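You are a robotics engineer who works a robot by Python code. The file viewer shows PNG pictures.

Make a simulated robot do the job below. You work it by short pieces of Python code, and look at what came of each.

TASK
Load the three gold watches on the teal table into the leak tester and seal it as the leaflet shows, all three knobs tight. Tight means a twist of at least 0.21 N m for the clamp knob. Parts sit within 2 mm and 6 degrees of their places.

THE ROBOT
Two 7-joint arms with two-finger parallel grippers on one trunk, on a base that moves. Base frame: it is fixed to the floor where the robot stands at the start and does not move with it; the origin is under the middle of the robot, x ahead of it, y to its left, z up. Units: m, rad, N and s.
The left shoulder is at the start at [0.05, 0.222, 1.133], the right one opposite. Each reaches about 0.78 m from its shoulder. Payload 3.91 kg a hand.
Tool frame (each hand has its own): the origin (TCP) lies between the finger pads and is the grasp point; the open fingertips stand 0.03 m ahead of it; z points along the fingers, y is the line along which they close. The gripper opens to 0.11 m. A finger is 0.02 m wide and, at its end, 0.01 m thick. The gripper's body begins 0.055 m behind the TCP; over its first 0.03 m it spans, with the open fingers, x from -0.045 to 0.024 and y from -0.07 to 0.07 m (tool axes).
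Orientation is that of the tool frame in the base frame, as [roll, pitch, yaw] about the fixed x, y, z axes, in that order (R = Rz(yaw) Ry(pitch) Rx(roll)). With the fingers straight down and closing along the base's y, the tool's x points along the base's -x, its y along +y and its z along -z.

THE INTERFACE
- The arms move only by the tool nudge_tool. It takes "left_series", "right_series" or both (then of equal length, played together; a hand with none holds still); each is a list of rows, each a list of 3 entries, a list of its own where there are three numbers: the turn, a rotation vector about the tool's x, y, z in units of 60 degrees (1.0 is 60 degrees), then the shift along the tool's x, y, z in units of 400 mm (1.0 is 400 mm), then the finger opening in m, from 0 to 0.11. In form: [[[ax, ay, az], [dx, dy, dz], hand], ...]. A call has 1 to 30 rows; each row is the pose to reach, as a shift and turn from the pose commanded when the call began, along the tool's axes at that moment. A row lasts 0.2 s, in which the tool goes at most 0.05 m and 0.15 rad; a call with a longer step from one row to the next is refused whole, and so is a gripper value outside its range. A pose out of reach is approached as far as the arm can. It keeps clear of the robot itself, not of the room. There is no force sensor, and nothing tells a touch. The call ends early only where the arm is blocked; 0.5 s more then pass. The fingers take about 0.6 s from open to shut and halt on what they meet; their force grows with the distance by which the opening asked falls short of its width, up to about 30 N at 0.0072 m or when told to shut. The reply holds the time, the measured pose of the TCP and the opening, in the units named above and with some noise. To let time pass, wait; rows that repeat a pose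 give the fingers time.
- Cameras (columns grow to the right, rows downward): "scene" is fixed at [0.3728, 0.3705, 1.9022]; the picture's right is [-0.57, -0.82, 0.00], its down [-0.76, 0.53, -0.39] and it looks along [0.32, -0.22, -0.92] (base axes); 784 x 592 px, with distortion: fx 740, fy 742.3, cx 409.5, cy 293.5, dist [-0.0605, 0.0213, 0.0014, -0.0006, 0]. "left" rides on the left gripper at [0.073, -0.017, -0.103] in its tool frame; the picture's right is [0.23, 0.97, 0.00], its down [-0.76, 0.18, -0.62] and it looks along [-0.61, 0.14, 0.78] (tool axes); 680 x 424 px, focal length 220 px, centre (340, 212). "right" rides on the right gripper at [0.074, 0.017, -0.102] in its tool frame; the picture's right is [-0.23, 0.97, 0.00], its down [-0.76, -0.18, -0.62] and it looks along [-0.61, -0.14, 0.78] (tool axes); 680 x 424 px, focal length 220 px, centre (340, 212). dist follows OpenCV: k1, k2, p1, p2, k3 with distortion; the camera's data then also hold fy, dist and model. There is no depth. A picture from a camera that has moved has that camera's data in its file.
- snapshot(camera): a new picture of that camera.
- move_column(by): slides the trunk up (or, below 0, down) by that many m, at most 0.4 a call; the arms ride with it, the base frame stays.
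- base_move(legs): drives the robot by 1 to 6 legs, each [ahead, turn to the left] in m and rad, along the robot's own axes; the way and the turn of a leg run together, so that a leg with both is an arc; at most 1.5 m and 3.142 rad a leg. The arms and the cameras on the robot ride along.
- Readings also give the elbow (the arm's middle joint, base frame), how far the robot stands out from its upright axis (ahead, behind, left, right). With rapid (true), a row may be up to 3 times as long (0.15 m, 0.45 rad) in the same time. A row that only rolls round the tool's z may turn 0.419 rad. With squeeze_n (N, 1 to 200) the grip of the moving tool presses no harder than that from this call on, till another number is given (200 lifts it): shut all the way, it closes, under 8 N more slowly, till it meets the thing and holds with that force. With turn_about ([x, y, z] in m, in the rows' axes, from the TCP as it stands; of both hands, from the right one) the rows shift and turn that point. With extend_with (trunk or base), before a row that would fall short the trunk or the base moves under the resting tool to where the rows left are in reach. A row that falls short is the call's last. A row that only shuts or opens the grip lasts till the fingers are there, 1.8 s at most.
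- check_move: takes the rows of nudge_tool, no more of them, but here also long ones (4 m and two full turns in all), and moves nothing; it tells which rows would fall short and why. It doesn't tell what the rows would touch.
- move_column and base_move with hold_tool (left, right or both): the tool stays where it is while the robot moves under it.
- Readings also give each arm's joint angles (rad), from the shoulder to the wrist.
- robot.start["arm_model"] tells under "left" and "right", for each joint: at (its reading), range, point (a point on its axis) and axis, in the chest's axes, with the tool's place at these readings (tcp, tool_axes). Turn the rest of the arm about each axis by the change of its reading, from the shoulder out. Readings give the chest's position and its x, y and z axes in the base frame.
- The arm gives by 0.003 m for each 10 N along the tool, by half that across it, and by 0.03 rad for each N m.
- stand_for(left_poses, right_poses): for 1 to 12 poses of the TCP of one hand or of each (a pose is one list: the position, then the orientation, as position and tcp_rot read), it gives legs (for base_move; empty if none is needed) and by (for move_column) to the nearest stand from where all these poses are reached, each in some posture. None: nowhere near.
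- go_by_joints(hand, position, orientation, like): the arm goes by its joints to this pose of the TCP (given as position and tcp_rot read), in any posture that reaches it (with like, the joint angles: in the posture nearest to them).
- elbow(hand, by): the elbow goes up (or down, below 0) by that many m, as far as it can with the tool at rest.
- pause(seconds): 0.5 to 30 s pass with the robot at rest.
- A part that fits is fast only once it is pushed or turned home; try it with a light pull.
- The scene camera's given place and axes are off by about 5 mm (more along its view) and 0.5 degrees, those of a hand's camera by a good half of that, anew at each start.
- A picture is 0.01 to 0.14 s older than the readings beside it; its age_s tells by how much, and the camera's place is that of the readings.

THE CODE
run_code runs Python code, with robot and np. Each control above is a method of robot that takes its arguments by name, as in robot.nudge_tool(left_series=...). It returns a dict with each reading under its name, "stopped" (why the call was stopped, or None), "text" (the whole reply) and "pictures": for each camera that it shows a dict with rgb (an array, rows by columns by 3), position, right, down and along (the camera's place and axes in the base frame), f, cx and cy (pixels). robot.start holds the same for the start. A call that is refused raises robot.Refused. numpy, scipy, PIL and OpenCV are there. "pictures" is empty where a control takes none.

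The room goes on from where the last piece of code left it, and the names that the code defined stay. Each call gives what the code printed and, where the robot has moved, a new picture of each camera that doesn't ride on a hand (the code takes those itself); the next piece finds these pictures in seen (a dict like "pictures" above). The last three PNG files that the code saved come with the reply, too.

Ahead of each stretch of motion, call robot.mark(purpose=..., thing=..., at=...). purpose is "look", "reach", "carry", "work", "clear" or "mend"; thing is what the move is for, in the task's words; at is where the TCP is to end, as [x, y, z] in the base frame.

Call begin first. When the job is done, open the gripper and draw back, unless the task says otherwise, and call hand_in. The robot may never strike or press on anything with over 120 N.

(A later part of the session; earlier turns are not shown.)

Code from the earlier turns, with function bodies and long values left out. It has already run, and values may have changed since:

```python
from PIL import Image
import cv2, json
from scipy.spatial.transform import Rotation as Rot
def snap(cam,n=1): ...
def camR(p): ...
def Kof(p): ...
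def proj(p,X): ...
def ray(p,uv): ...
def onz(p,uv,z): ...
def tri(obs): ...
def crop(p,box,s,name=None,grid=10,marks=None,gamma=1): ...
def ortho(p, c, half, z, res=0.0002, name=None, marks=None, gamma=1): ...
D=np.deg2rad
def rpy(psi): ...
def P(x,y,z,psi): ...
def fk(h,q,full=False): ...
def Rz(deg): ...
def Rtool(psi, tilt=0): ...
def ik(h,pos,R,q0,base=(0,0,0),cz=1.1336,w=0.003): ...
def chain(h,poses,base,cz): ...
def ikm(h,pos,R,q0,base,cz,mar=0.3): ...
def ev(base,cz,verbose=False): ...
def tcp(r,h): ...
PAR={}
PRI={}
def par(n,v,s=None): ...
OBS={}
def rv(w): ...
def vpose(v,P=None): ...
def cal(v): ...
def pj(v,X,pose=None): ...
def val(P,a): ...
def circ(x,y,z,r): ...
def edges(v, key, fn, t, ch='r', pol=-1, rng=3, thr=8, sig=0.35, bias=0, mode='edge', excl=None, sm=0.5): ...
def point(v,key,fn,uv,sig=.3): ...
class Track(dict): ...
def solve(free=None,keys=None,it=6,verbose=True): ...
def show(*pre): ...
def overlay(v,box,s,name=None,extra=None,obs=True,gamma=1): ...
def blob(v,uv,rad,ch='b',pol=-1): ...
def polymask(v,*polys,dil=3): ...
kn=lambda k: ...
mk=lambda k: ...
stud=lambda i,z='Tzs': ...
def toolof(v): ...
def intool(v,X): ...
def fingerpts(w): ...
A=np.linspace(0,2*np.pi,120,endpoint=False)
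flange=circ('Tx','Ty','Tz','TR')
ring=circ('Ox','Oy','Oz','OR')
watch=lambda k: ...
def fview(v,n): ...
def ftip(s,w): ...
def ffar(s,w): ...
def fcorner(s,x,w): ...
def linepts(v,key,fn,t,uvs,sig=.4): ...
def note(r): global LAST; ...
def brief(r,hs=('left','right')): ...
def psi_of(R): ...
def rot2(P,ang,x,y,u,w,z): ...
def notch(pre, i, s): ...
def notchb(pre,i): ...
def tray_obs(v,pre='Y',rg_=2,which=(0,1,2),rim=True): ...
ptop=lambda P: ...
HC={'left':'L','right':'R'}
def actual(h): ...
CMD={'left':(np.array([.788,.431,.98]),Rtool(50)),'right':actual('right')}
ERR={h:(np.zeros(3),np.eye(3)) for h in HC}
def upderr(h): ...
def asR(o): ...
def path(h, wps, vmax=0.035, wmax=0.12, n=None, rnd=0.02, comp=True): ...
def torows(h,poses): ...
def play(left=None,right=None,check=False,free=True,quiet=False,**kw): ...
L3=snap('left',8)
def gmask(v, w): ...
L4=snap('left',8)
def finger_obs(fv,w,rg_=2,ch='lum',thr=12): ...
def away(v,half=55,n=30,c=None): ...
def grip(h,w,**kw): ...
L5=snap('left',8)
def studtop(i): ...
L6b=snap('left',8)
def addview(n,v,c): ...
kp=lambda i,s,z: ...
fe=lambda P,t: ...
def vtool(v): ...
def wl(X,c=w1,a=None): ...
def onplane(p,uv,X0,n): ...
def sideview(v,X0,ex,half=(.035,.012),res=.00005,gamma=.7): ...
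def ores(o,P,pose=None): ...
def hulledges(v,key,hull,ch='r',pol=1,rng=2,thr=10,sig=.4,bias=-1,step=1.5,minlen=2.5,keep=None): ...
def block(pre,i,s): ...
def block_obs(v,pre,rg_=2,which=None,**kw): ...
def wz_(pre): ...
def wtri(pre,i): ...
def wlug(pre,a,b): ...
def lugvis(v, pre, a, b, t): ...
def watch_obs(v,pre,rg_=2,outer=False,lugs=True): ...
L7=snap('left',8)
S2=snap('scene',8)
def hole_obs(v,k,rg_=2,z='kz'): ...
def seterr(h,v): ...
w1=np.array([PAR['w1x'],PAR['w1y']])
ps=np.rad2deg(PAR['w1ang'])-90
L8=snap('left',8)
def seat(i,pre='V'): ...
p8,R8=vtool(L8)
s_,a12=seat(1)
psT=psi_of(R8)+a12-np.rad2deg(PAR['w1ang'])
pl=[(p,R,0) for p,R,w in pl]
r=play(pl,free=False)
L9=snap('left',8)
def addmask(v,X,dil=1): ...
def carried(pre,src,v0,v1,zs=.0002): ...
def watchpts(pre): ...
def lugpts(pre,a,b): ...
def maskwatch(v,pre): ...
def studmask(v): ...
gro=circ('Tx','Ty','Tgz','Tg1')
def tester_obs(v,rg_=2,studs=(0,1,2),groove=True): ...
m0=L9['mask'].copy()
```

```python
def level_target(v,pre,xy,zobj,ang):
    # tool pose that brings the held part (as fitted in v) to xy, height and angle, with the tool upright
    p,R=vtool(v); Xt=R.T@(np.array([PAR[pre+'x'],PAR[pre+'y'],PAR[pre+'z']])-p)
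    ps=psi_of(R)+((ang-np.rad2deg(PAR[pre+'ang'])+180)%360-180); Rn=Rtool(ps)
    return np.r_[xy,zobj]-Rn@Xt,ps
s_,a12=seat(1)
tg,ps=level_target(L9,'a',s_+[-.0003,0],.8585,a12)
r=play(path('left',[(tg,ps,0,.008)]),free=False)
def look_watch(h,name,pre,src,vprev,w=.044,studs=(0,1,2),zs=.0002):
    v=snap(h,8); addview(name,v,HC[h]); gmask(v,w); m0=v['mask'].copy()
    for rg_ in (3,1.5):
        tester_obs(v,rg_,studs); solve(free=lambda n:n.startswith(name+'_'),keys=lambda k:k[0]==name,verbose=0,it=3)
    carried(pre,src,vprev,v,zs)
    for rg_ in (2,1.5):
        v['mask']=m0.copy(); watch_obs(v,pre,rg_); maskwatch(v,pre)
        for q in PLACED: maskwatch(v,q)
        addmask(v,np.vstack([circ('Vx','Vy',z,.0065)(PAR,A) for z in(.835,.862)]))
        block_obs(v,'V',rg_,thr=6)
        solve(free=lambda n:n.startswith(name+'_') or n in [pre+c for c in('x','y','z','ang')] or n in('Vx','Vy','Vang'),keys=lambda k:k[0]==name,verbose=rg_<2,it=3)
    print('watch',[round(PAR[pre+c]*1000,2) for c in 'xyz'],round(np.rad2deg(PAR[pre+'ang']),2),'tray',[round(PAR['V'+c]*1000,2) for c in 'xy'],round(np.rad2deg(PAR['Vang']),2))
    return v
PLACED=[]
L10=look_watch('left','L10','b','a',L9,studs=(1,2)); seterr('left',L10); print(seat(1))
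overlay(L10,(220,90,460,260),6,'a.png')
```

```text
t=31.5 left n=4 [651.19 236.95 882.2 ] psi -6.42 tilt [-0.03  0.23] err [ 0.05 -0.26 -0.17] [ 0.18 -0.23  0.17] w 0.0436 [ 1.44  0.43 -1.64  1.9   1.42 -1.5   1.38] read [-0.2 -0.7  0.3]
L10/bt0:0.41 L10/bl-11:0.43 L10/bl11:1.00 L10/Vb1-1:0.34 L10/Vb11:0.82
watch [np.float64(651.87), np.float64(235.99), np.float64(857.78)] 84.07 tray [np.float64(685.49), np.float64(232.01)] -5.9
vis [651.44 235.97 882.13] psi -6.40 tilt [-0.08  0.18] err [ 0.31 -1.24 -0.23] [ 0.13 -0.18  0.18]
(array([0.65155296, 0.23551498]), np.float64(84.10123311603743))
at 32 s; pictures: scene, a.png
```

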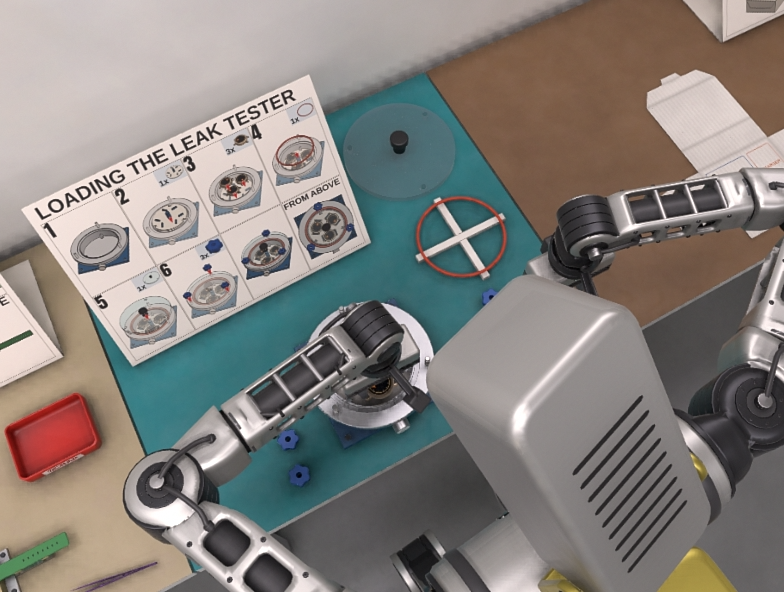

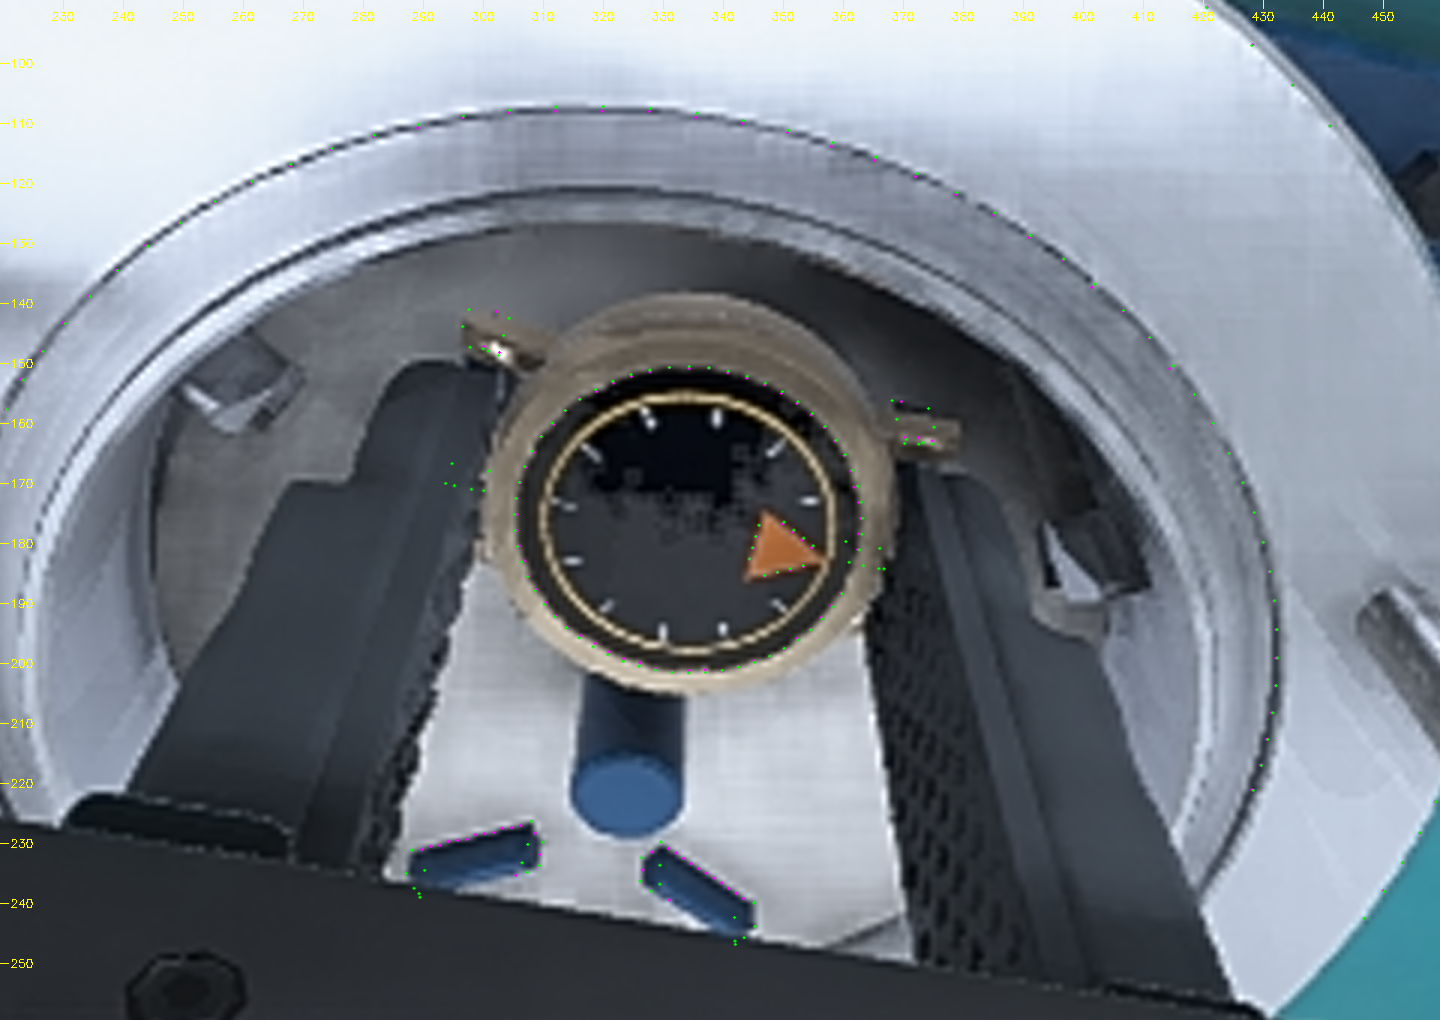

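```python
s_=np.array([.6517,.2357])
t1,ps=level_target(L10,'b',s_+[-.0004,0],.853,83.9); t2,_=level_target(L10,'b',s_+[-.0012,0],.8486,83.9)
r=play(path('left',[(t1,ps,0,.005),(t2,ps,0,.004)]),free=False)
L11=look_watch('left','L11','c','b',L10,studs=(1,2),zs=.0004); p,R=vtool(L11); print(p-CMD['left'][0]-ERR['left'][0],seat(1))
overlay(L11,(220,90,460,260),6,'a.png',gamma=.8)
```

```text
t=32.5 left n=4 [649.22 236.8  875.82] psi -6.54 tilt [-0.19 -0.26] err [-0.51 -0.19  2.64] [-0.13  0.01  0.21] w 0.0436 [ 1.43  0.44 -1.65  1.9   1.41 -1.48  1.38] read [-0.  -0.3 -0.3]
L11/ct0:0.28 L11/cl11:0.79
watch [np.float64(650.58), np.float64(236.05), np.float64(851.01)] 83.85 tray [np.float64(685.64), np.float64(232.4)] -6.69
[5.68422077e-05 5.01204081e-04 2.56199208e-03] (array([0.65175037, 0.2363747 ]), np.float64(83.31029297713846))
at 33 s; pictures: scene, a.png
```

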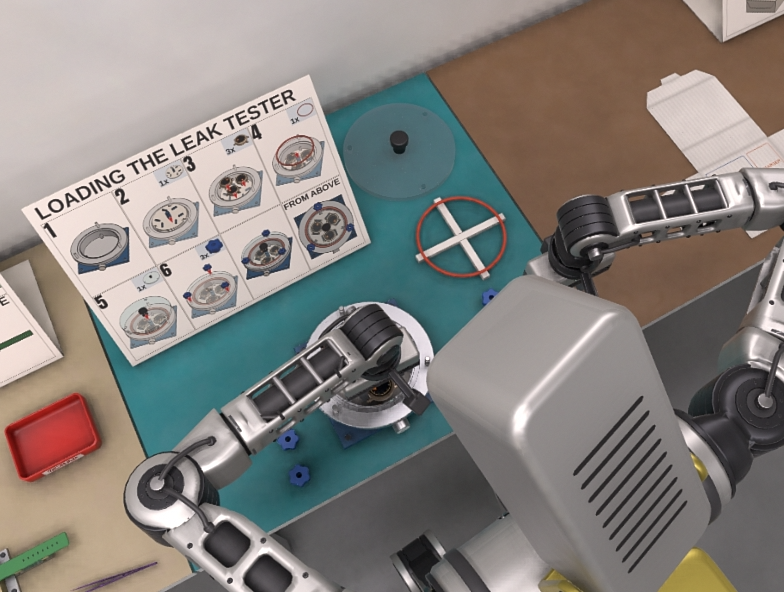

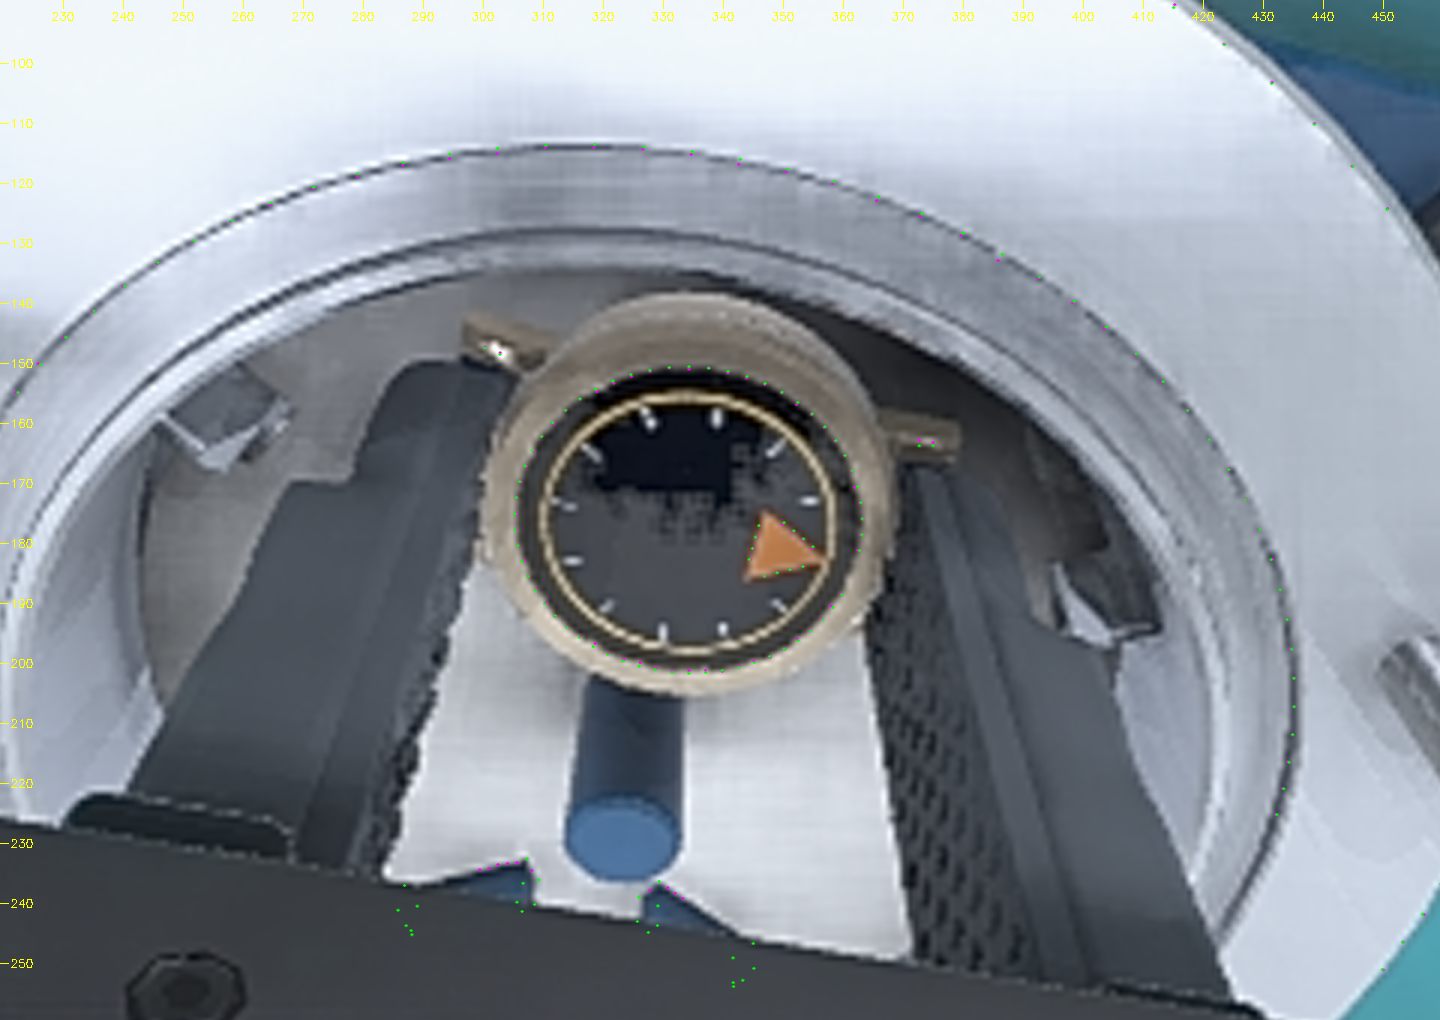

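```python
par('tz',.820)
print(edges(L3,'Zbot',circ('Zx','Zy','tz',.0625),D(np.linspace(215,262,20)),'teal',1,2,3))
print(edges(L4,'wbot',circ('w1x','w1y','tz',.0218),D(np.linspace(-75,-10,20)),'r',-1,4,3))
for key in ('Zbot','wbot'):
    PAR['tz']=.82; solve(free=lambda n:n=='tz',keys=lambda k:k[1]==key,verbose=2); show('tz')
a=np.hstack([overlay(L3,(300,150,380,200),9,gamma=.7),overlay(L4,(545,55,625,105),9,gamma=.7)])
b=np.hstack([overlay(L9,(205,20,285,70),9,gamma=.7),overlay(L4,(545,95,625,145),9,gamma=.7)])
Image.fromarray(np.vstack([a,b])).save('a.png')
```

```text
12
17
L3/Zbot:0.09
tz=818.28(0.16)
L4/wbot:0.10
tz=822.83(0.07)
at 33 s; pictures: a.png
```

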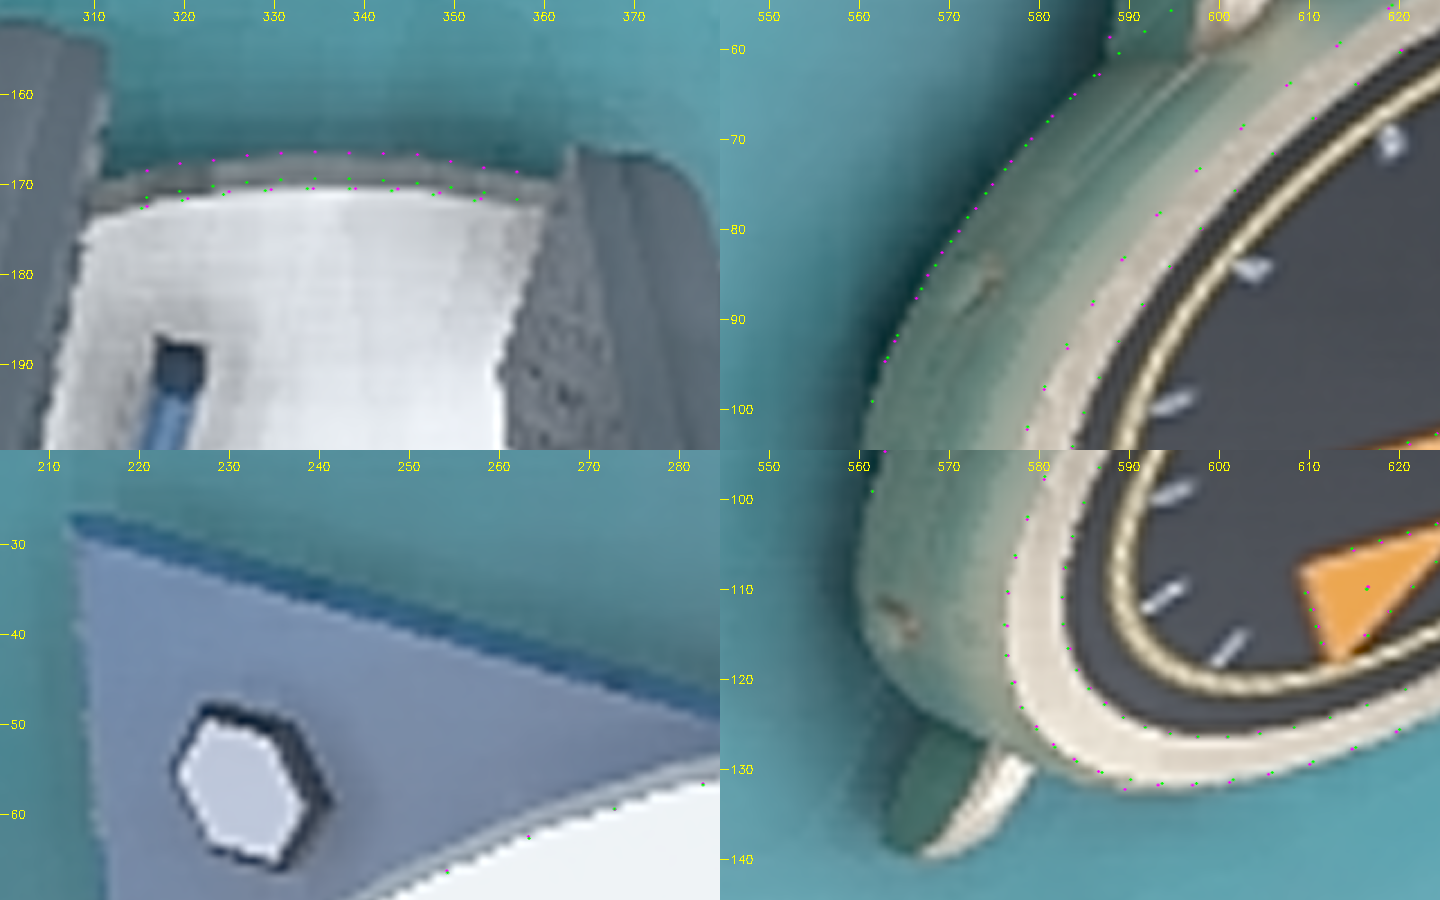

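```python
PRI['Vz']=(.836,.0003)
for k in [k for k in OBS if k[1] in('Zbot','wbot')]: OBS.pop(k)
R3=snap('right',8); addview('R3',R3,'R'); gmask(R3,.07)
for rg_ in (2.5,1.5):
    for k in '23': watch_obs(R3,'w'+k,rg_)
    edges(R3,'fl',flange,A,'r',-1,rg_,20,bias=1)
    solve(free=lambda n:n.startswith('R3'),keys=lambda k:k[0]=='R3',verbose=rg_<2)
seterr('right',R3)
p,R=CMD['left']
robot.mark(purpose='clear',thing='gold watch (left)',at=[.63,.47,.97])
r=play([(p+[0,0,.001],R,.052)],free=False,quiet=True)
pl=path('left',[((p[0],p[1],.90),psi_of(R),.052,.02),((p[0],p[1]+.005,.955),psi_of(R),.052),((.63,.47,.97),-6,.052)])
w3=np.array([PAR['w3x'],PAR['w3y']]); ps3=np.rad2deg(PAR['w3ang'])+90
pr=path('right',[((w3[0],w3[1],.885),ps3,.056,.02),((w3[0],w3[1],PAR['wz']+.025),ps3,.054,.01)],n=len(pl))
robot.mark(purpose='reach',thing='gold watch (right)',at=[w3[0],w3[1],.859])
r=play(pl,pr,free=False)
R4=snap('right',8); addview('R4',R4,'R'); gmask(R4,.054); S3=snap('scene',8); addview('S3',S3,'S')
for rg_ in (2.5,1.5):
    for k in '23': watch_obs(R4,'w'+k,rg_)
    solve(free=lambda n:n.startswith('R4'),keys=lambda k:k[0]=='R4',verbose=rg_<2)
seterr('right',R4)
overlay(R4,(250,80,520,250),5,'a.png'); ortho(cal(S3),(PAR['Tx'],PAR['Ty']),.075,.851,res=.00015,name='b.png',marks=[seat(1)[0]])
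```

```text
R3/w3l-11:0.31
vis [598.99 -41.33 938.45] psi -7.69 tilt [-0.17 -0.17] err [ 0.49  0.27 -1.55] [-0.17  0.17  0.31]
t=36.0 left n=11 [630.32 471.1  972.27] psi -6.04 tilt [-0.09 -0.07] err [ 0.62 -0.14  2.04] [ 0.06 -0.09  0.14] w 0.0518 [ 1.54  1.26 -1.44  2.19  1.62 -1.66  0.84] read [-0.7  0.9 -1.7]
t=36.0 right n=11 [601.19 -42.15 859.8 ] psi -9.40 tilt [-0.03  0.34] err [ 2.56 -0.02 -0.66] [0.17 0.2  0.24] w 0.0548 [ 1.4   1.14 -1.72  2.26 -1.83  1.38 -1.84] read [-2.9 -0.  -1.1]
R4/w2l1-1:0.29 R4/w3l-1-1:0.43 R4/w3l-11:0.47 R4/w3l1-1:0.32
vis [599.2  -42.5  859.35] psi -9.37 tilt [-0.09  0.28] err [ 0.58 -0.36 -1.11] [0.11 0.26 0.27]
at 36 s; pictures: scene, a.png, b.png
```

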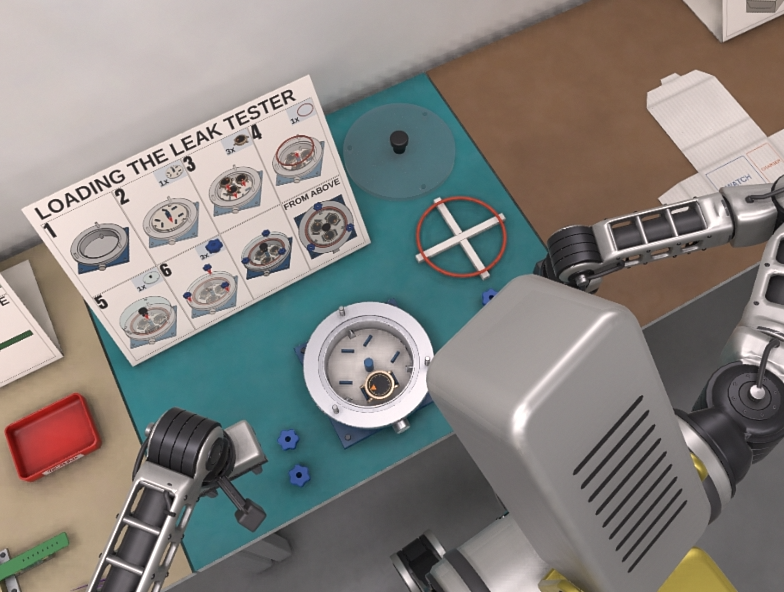

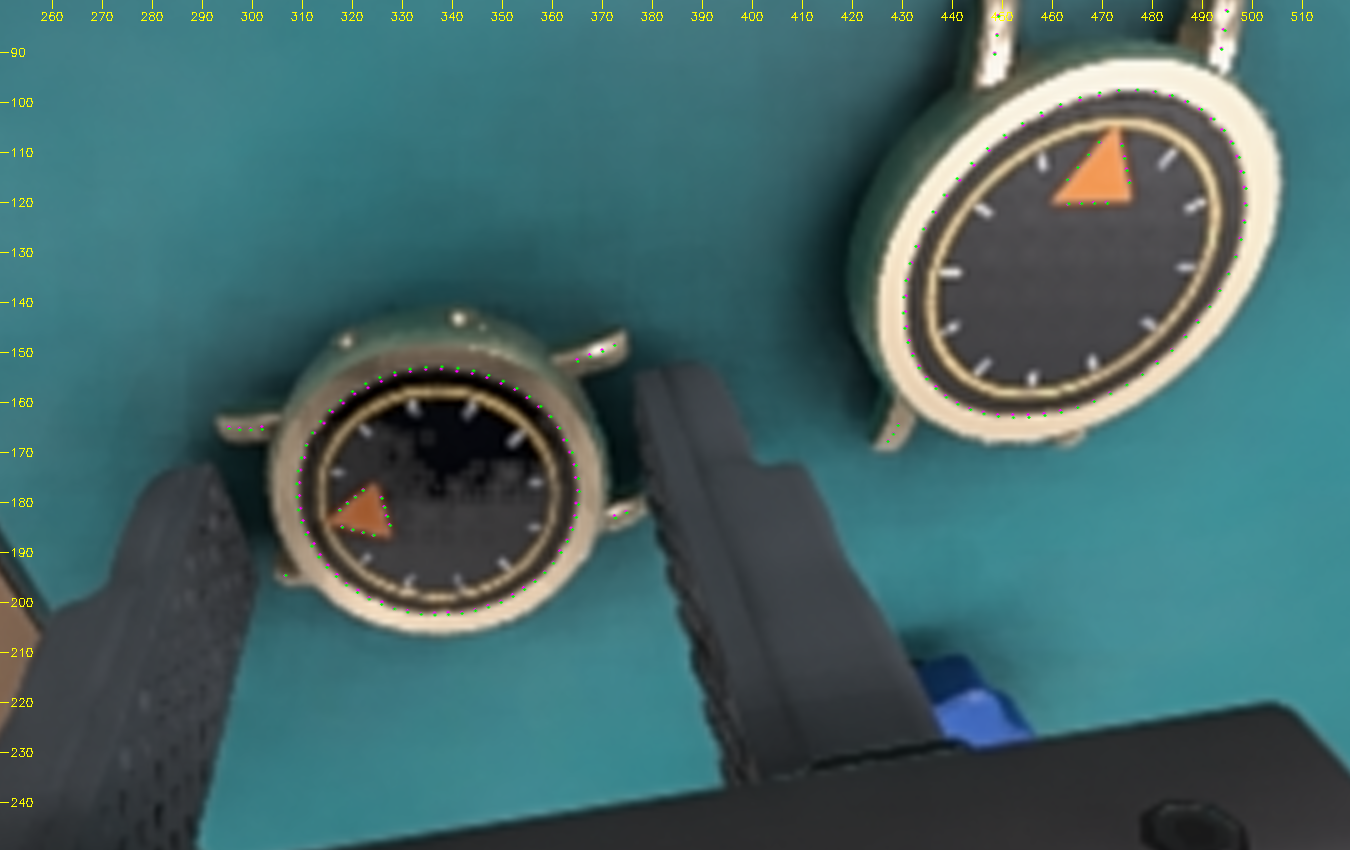

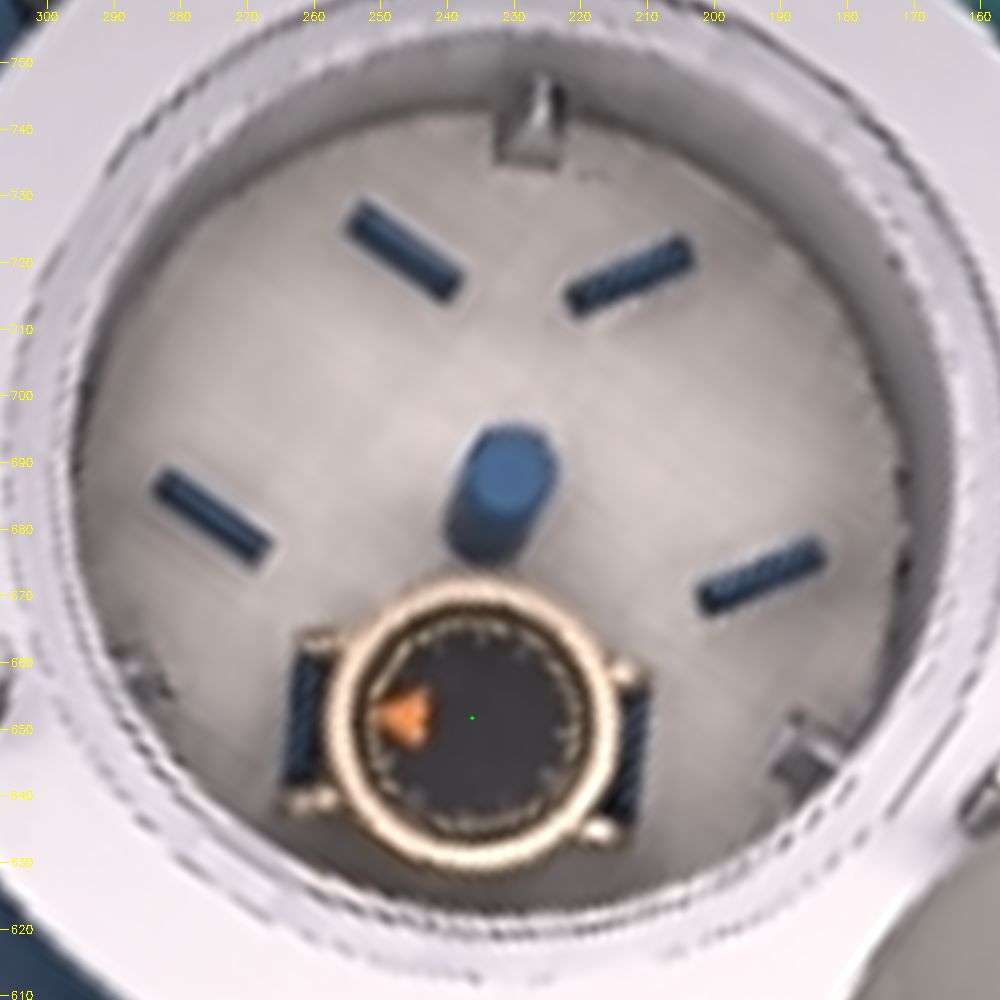

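```python
def dropV():
    for k in [k for k in OBS if k[1][:2]=='Vb']: OBS.pop(k)
dropV()
par('px',PAR['cx']);par('py',PAR['cy']);par('pz',.851,.0003);par('pang',PAR['cang']); PLACED=['p']
watch_obs(S3,'p',1.5,lugs=False); S3['mask']=np.zeros((592,784),bool); maskwatch(S3,'p'); block_obs(S3,'V',1.2,minlen=2)
solve(verbose=0,it=3); show('p','V','Tx','Ty','w2','w3','wz','Rt','Rr')
p4_,R4_=seterr('right',R4)
r=grip('right',0)
assert .04<r['right_gripper_width']<.047
s_,a12=seat(0); psT=psi_of(R4_)+a12-np.rad2deg(PAR['w3ang']); print(s_,a12,psT)
pr=path('right',[((w3[0],w3[1]+.008,.945),psi_of(R4_)+3,0),((s_[0]-.002,s_[1]-.005,.952),psT,0),((s_[0],s_[1],.889),psT,0,.02)])
pr=[(p,R,0) for p,R,w in pr]
play(None,pr,check=True)
```

```text
Rt0=2.06(0.16) Rr0=0.00°(0.07) Rt1=1.10(0.27) Rr1=0.20°(0.06) Rt2=2.47(0.26) Rr2=-0.27°(0.05) Tx=684.55(0.25) Ty=232.35(0.20) w2x=598.78(0.30) w2y=36.95(0.27) w3x=599.42(0.33) w3y=-41.70(0.32) wz=833.99(0.21) w2ang=159.07°(0.15) w3ang=-99.28°(0.16) Vx=685.55(0.29) Vy=232.27(0.24) Vz=836.01(0.30) Vang=-6.25°(0.13) px=651.07(0.29) py=236.32(0.25) pz=851.02(0.30) pang=84.44°(1.60)
vis [599.52 -42.34 859.42] psi -9.38 tilt [-0.08  0.3 ] err [ 0.9  -0.21 -1.05] [0.13 0.25 0.26]
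t=36.9 right n=1 [601.07 -42.09 860.1 ] psi -9.40 tilt [-0.03  0.31] err [ 2.45  0.04 -0.36] [0.14 0.2  0.24] w 0.0436 [ 1.4   1.14 -1.72  2.26 -1.82  1.38 -1.84] read [-2.9 -0.  -1.1]
[0.70569014 0.25973479] -36.254755832490645 53.64704925526762
every row is in reach
at 37 s; pictures: scene
```

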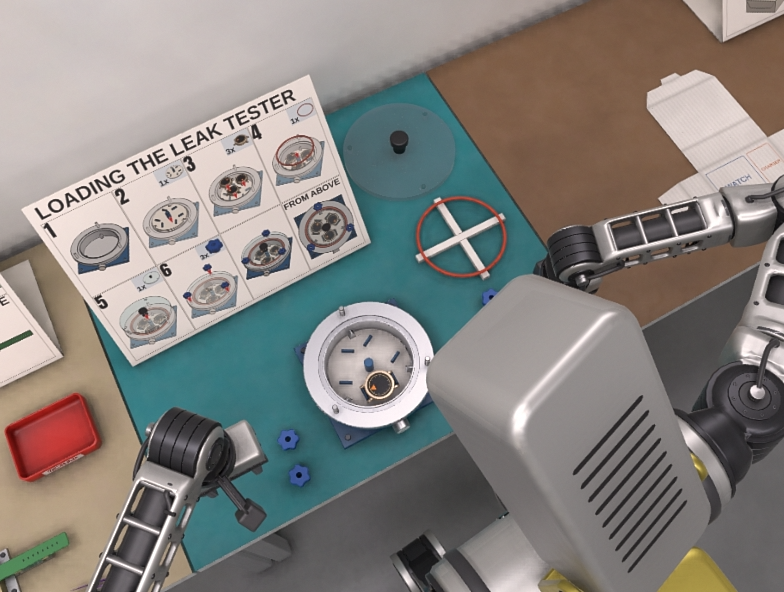

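```python
robot.mark(purpose='carry',thing='gold watch (right)',at=[s_[0],s_[1],.8765])
r=play(None,pr,free=False)
R5_=look_watch('right','R5','d','w3',R4); seterr('right',R5_); print(seat(0))
overlay(R5_,(170,10,500,260),4.6,'a.png',gamma=.8)
```

```text
t=40.4 right n=16 [704.68 261.31 888.82] psi 53.35 tilt [ 0.26 -0.28] err [-0.11  1.37 -1.23] [-0.15 -0.01 -0.04] w 0.0436 [ 1.48  0.01 -1.65  1.37 -1.65  1.48 -2.71] read [-0.9 -0.3 -1.5]
R5/dt0:0.31 R5/dl-1-1:0.89 R5/dl1-1:1.13
watch [np.float64(705.33), np.float64(260.01), np.float64(862.87)] -37.26 tray [np.float64(685.33), np.float64(232.36)] -6.25
vis [704.99 260.07 888.23] psi 53.42 tilt [ 0.25 -0.27] err [ 0.2   0.13 -1.82] [-0.14 -0.    0.03]
(array([0.70547274, 0.25982423]), np.float64(-36.25349667449248))
at 40 s; pictures: scene, a.png
```

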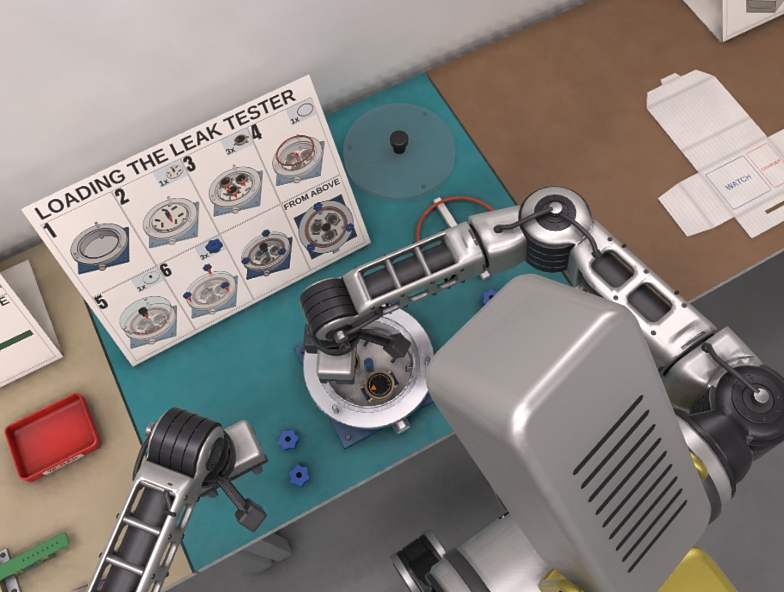

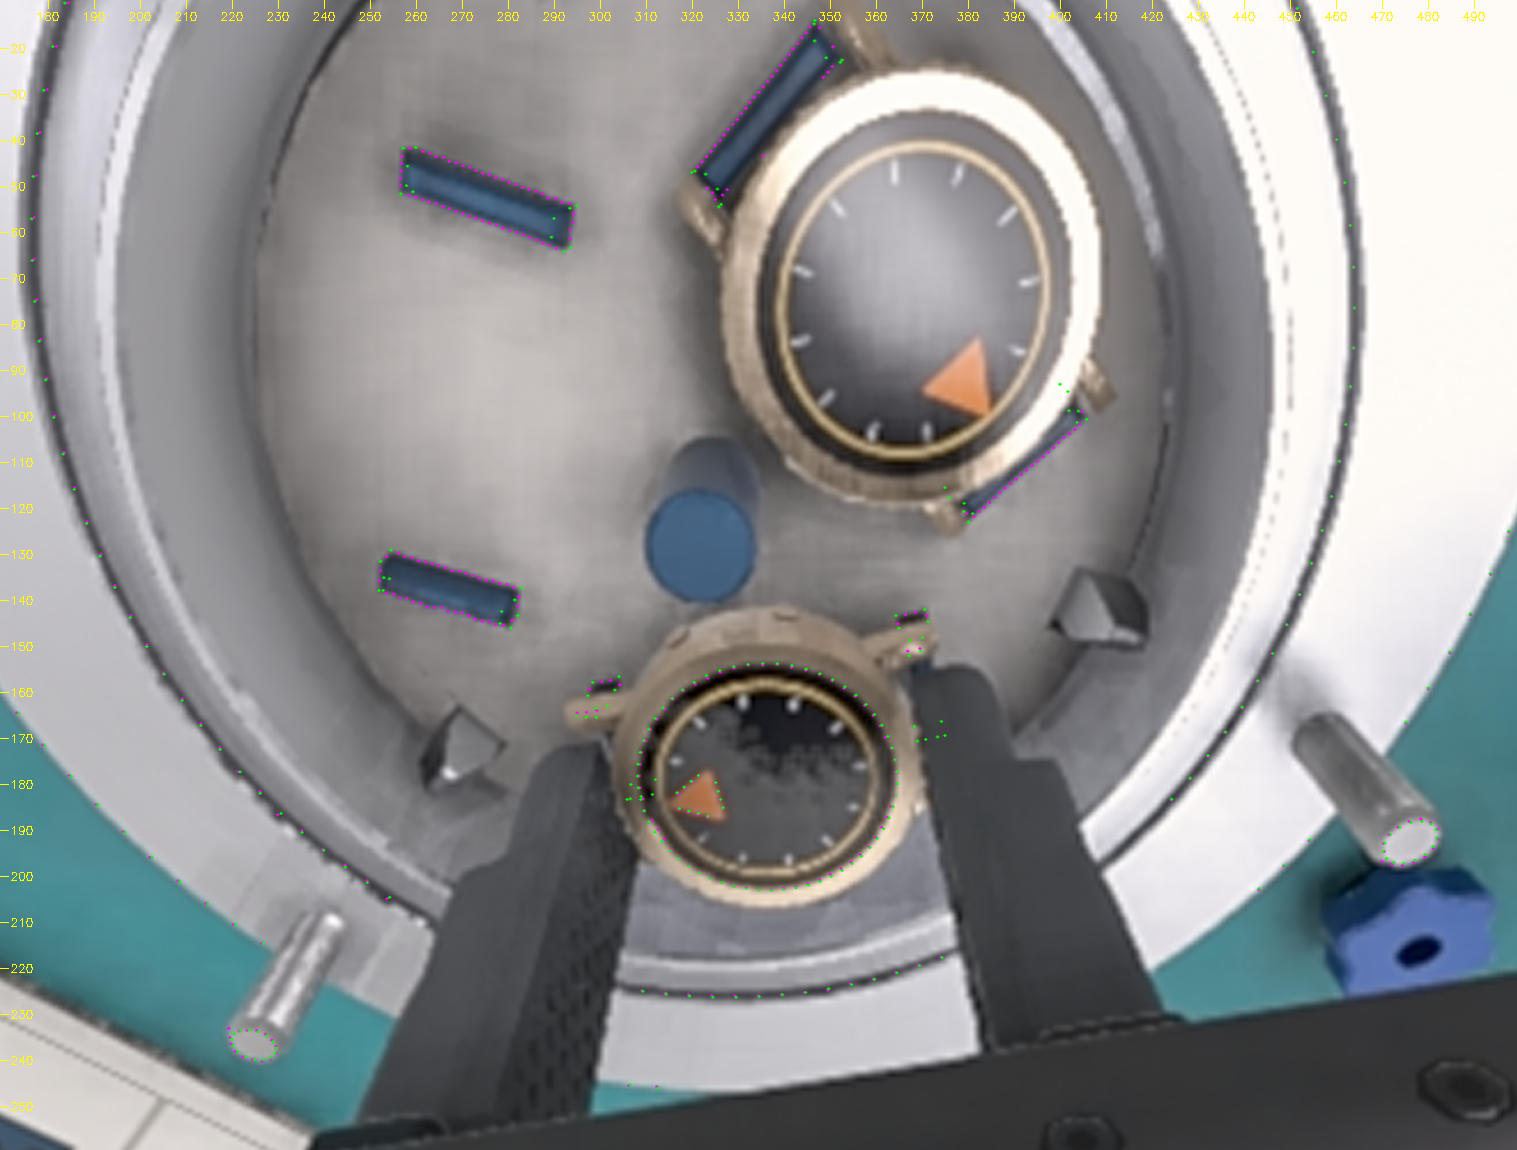

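```python
PAR['dang']=D(-36.7)
s_,a12=seat(0)
t1,ps=level_target(R5_,'d',s_+[-.0002,0],.857,a12); t2,_=level_target(R5_,'d',s_+[-.0003,0],.8502,a12)
r=play(None,path('right',[(t1,ps,0,.005),(t2,ps,0,.004)]),free=False)
dropV()
R6=look_watch('right','R6','e','d',R5_,zs=.0004); p,R=vtool(R6); print(p-CMD['right'][0]-ERR['right'][0],seat(0))
watch_obs(R6,'p',2,lugs=False); solve(free=lambda n:n in('px','py','pz','pang'),keys=lambda k:k[0]=='R6',verbose=0); show('p'); print(seat(1))
overlay(R6,(170,10,500,260),4.6,'a.png',gamma=.8)
```

```text
t=41.7 right n=5 [704.77 260.68 878.32] psi 53.80 tilt [-0.03 -0.05] err [0.03 1.05 0.95] [-0.19  0.03 -0.04] w 0.0436 [ 1.46  0.01 -1.66  1.36 -1.66  1.46 -2.73] read [-0.3 -0.2 -2.5]
R6/st0:0.26 R6/Vb21:0.29
watch [np.float64(705.28), np.float64(259.47), np.float64(851.15)] -35.81 tray [np.float64(685.21), np.float64(232.43)] -6.27
[ 9.00044520e-05 -3.46534702e-04  9.76765682e-04] (array([0.70535725, 0.25989062]), np.float64(-36.268825555550485))
px=651.07(0.29) py=236.32(0.25) pz=851.02(0.30) pang=84.44°(1.60)
(array([0.65135346, 0.23614956]), np.float64(83.73117444444952))
at 42 s; pictures: scene, a.png
```

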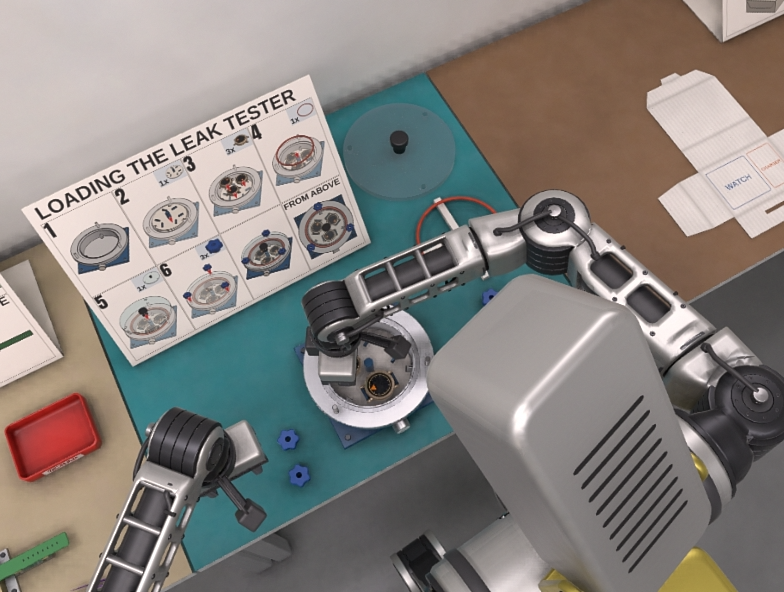

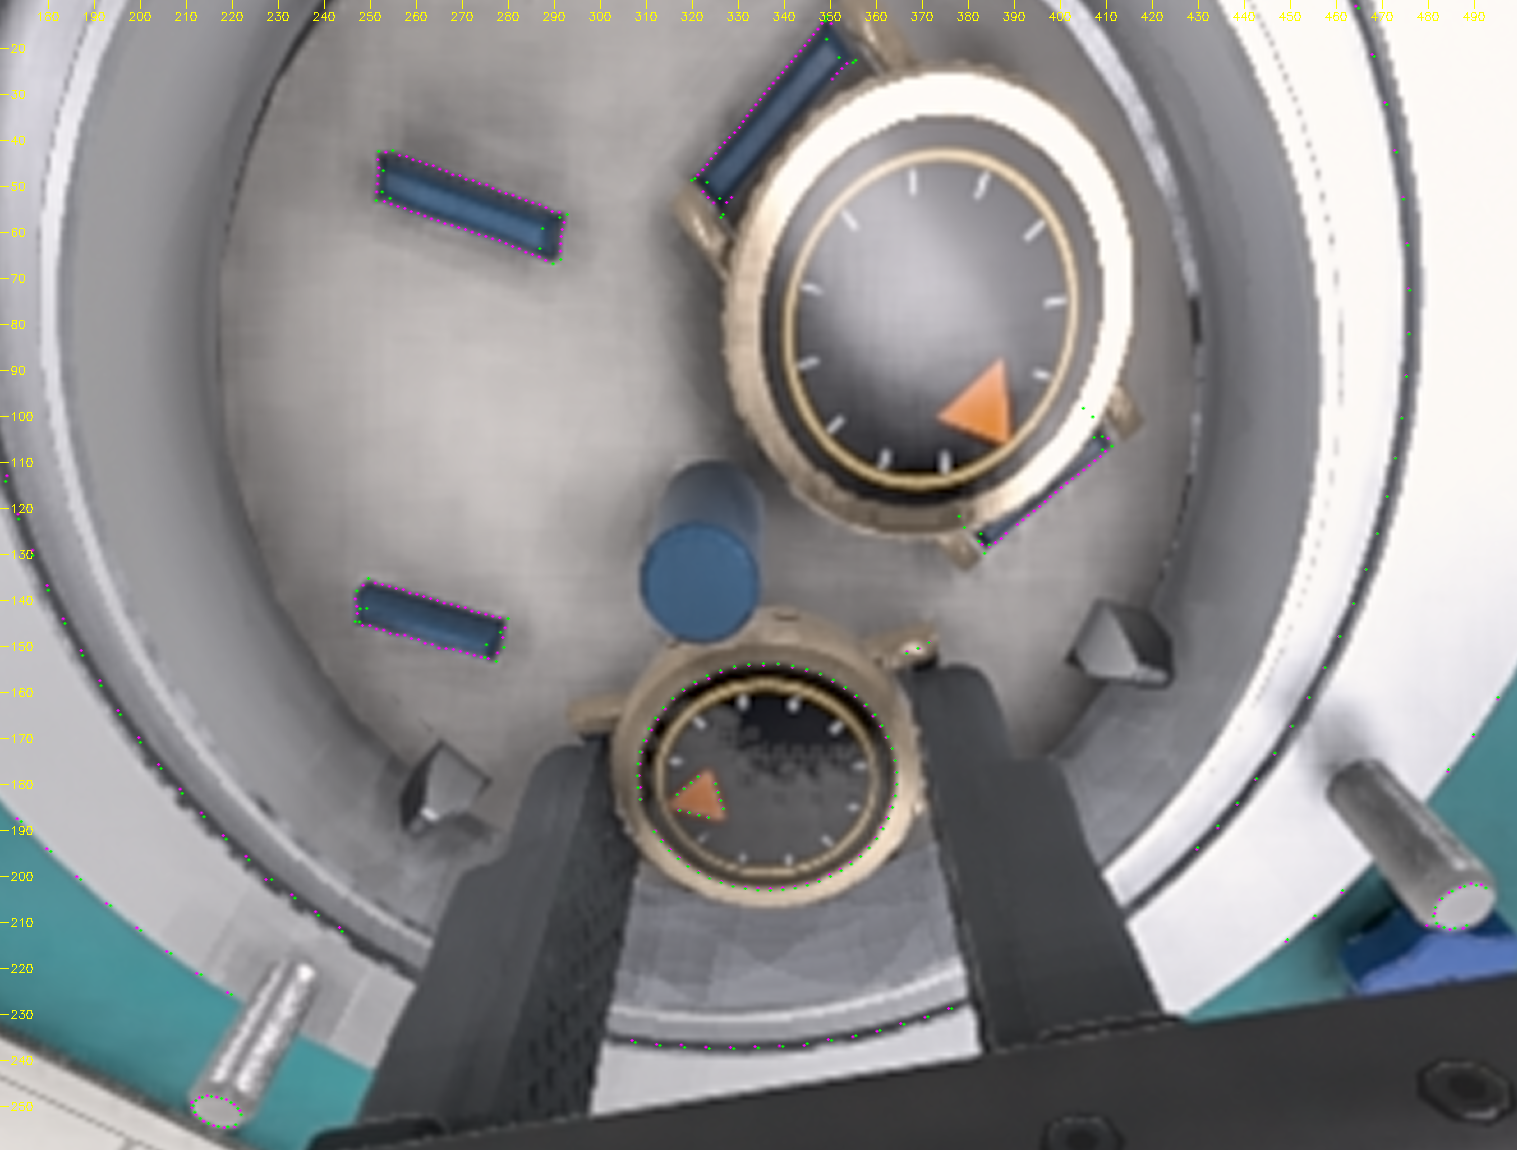

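```python
par('qx',PAR['ex']);par('qy',PAR['ey']);par('qz',.851,.0005);par('qang',D(-36.2)); PLACED=['p','q']
p,R=CMD['right']
robot.mark(purpose='clear',thing='gold watch (right)',at=[p[0],p[1],.94])
r=play(None,[(p+[0,0,.0005],R,.052)],free=False,quiet=True)
w2=np.array([PAR['w2x'],PAR['w2y']]); ps2=np.rad2deg(PAR['w2ang'])-270
pr=path('right',[((p[0],p[1],.94),psi_of(R),.052,.028),((.65,.14,.95),-28,.056),((w2[0],w2[1]+.003,.93),ps2+12,.058),((w2[0],w2[1],.892),ps2,.058,.02)],wmax=.142)
print(len(pr))
robot.mark(purpose='reach',thing='gold watch (third)',at=[w2[0],w2[1],.859])
r=play(None,pr,free=False)
R7=snap('right',8); addview('R7',R7,'R'); gmask(R7,.058); S4=snap('scene',8); addview('S4',S4,'S')
for rg_ in (3,1.5):
    watch_obs(R7,'w2',rg_); hole_obs(R7,'C',rg_)
    solve(free=lambda n:n.startswith('R7'),keys=lambda k:k[0]=='R7',verbose=rg_<2)
seterr('right',R7)
overlay(R7,(100,0,580,270),3.2,'a.png',ring(PAR,A)); ortho(cal(S4),(PAR['Tx'],PAR['Ty']),.075,.851,res=.00015,name='b.png',marks=[seat(i)[0] for i in range(3)])
```

```text
25
t=47.8 right n=25 [598.86  36.22 892.92] psi -110.91 tilt [0.2  0.21] err [ 0.28 -0.6  -0.9 ] [ 0.07 -0.2   0.05] w 0.0576 [ 1.48  0.86 -1.68  2.27 -1.73  1.47  0.2 ] read [-0.1  1.8 -1.5]

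vis [600.78  36.8  892.41] psi -110.77 tilt [0.23 0.24] err [ 2.2  -0.02 -1.41] [ 0.1  -0.23  0.2 ]
at 48 s; pictures: scene, a.png, b.png
```

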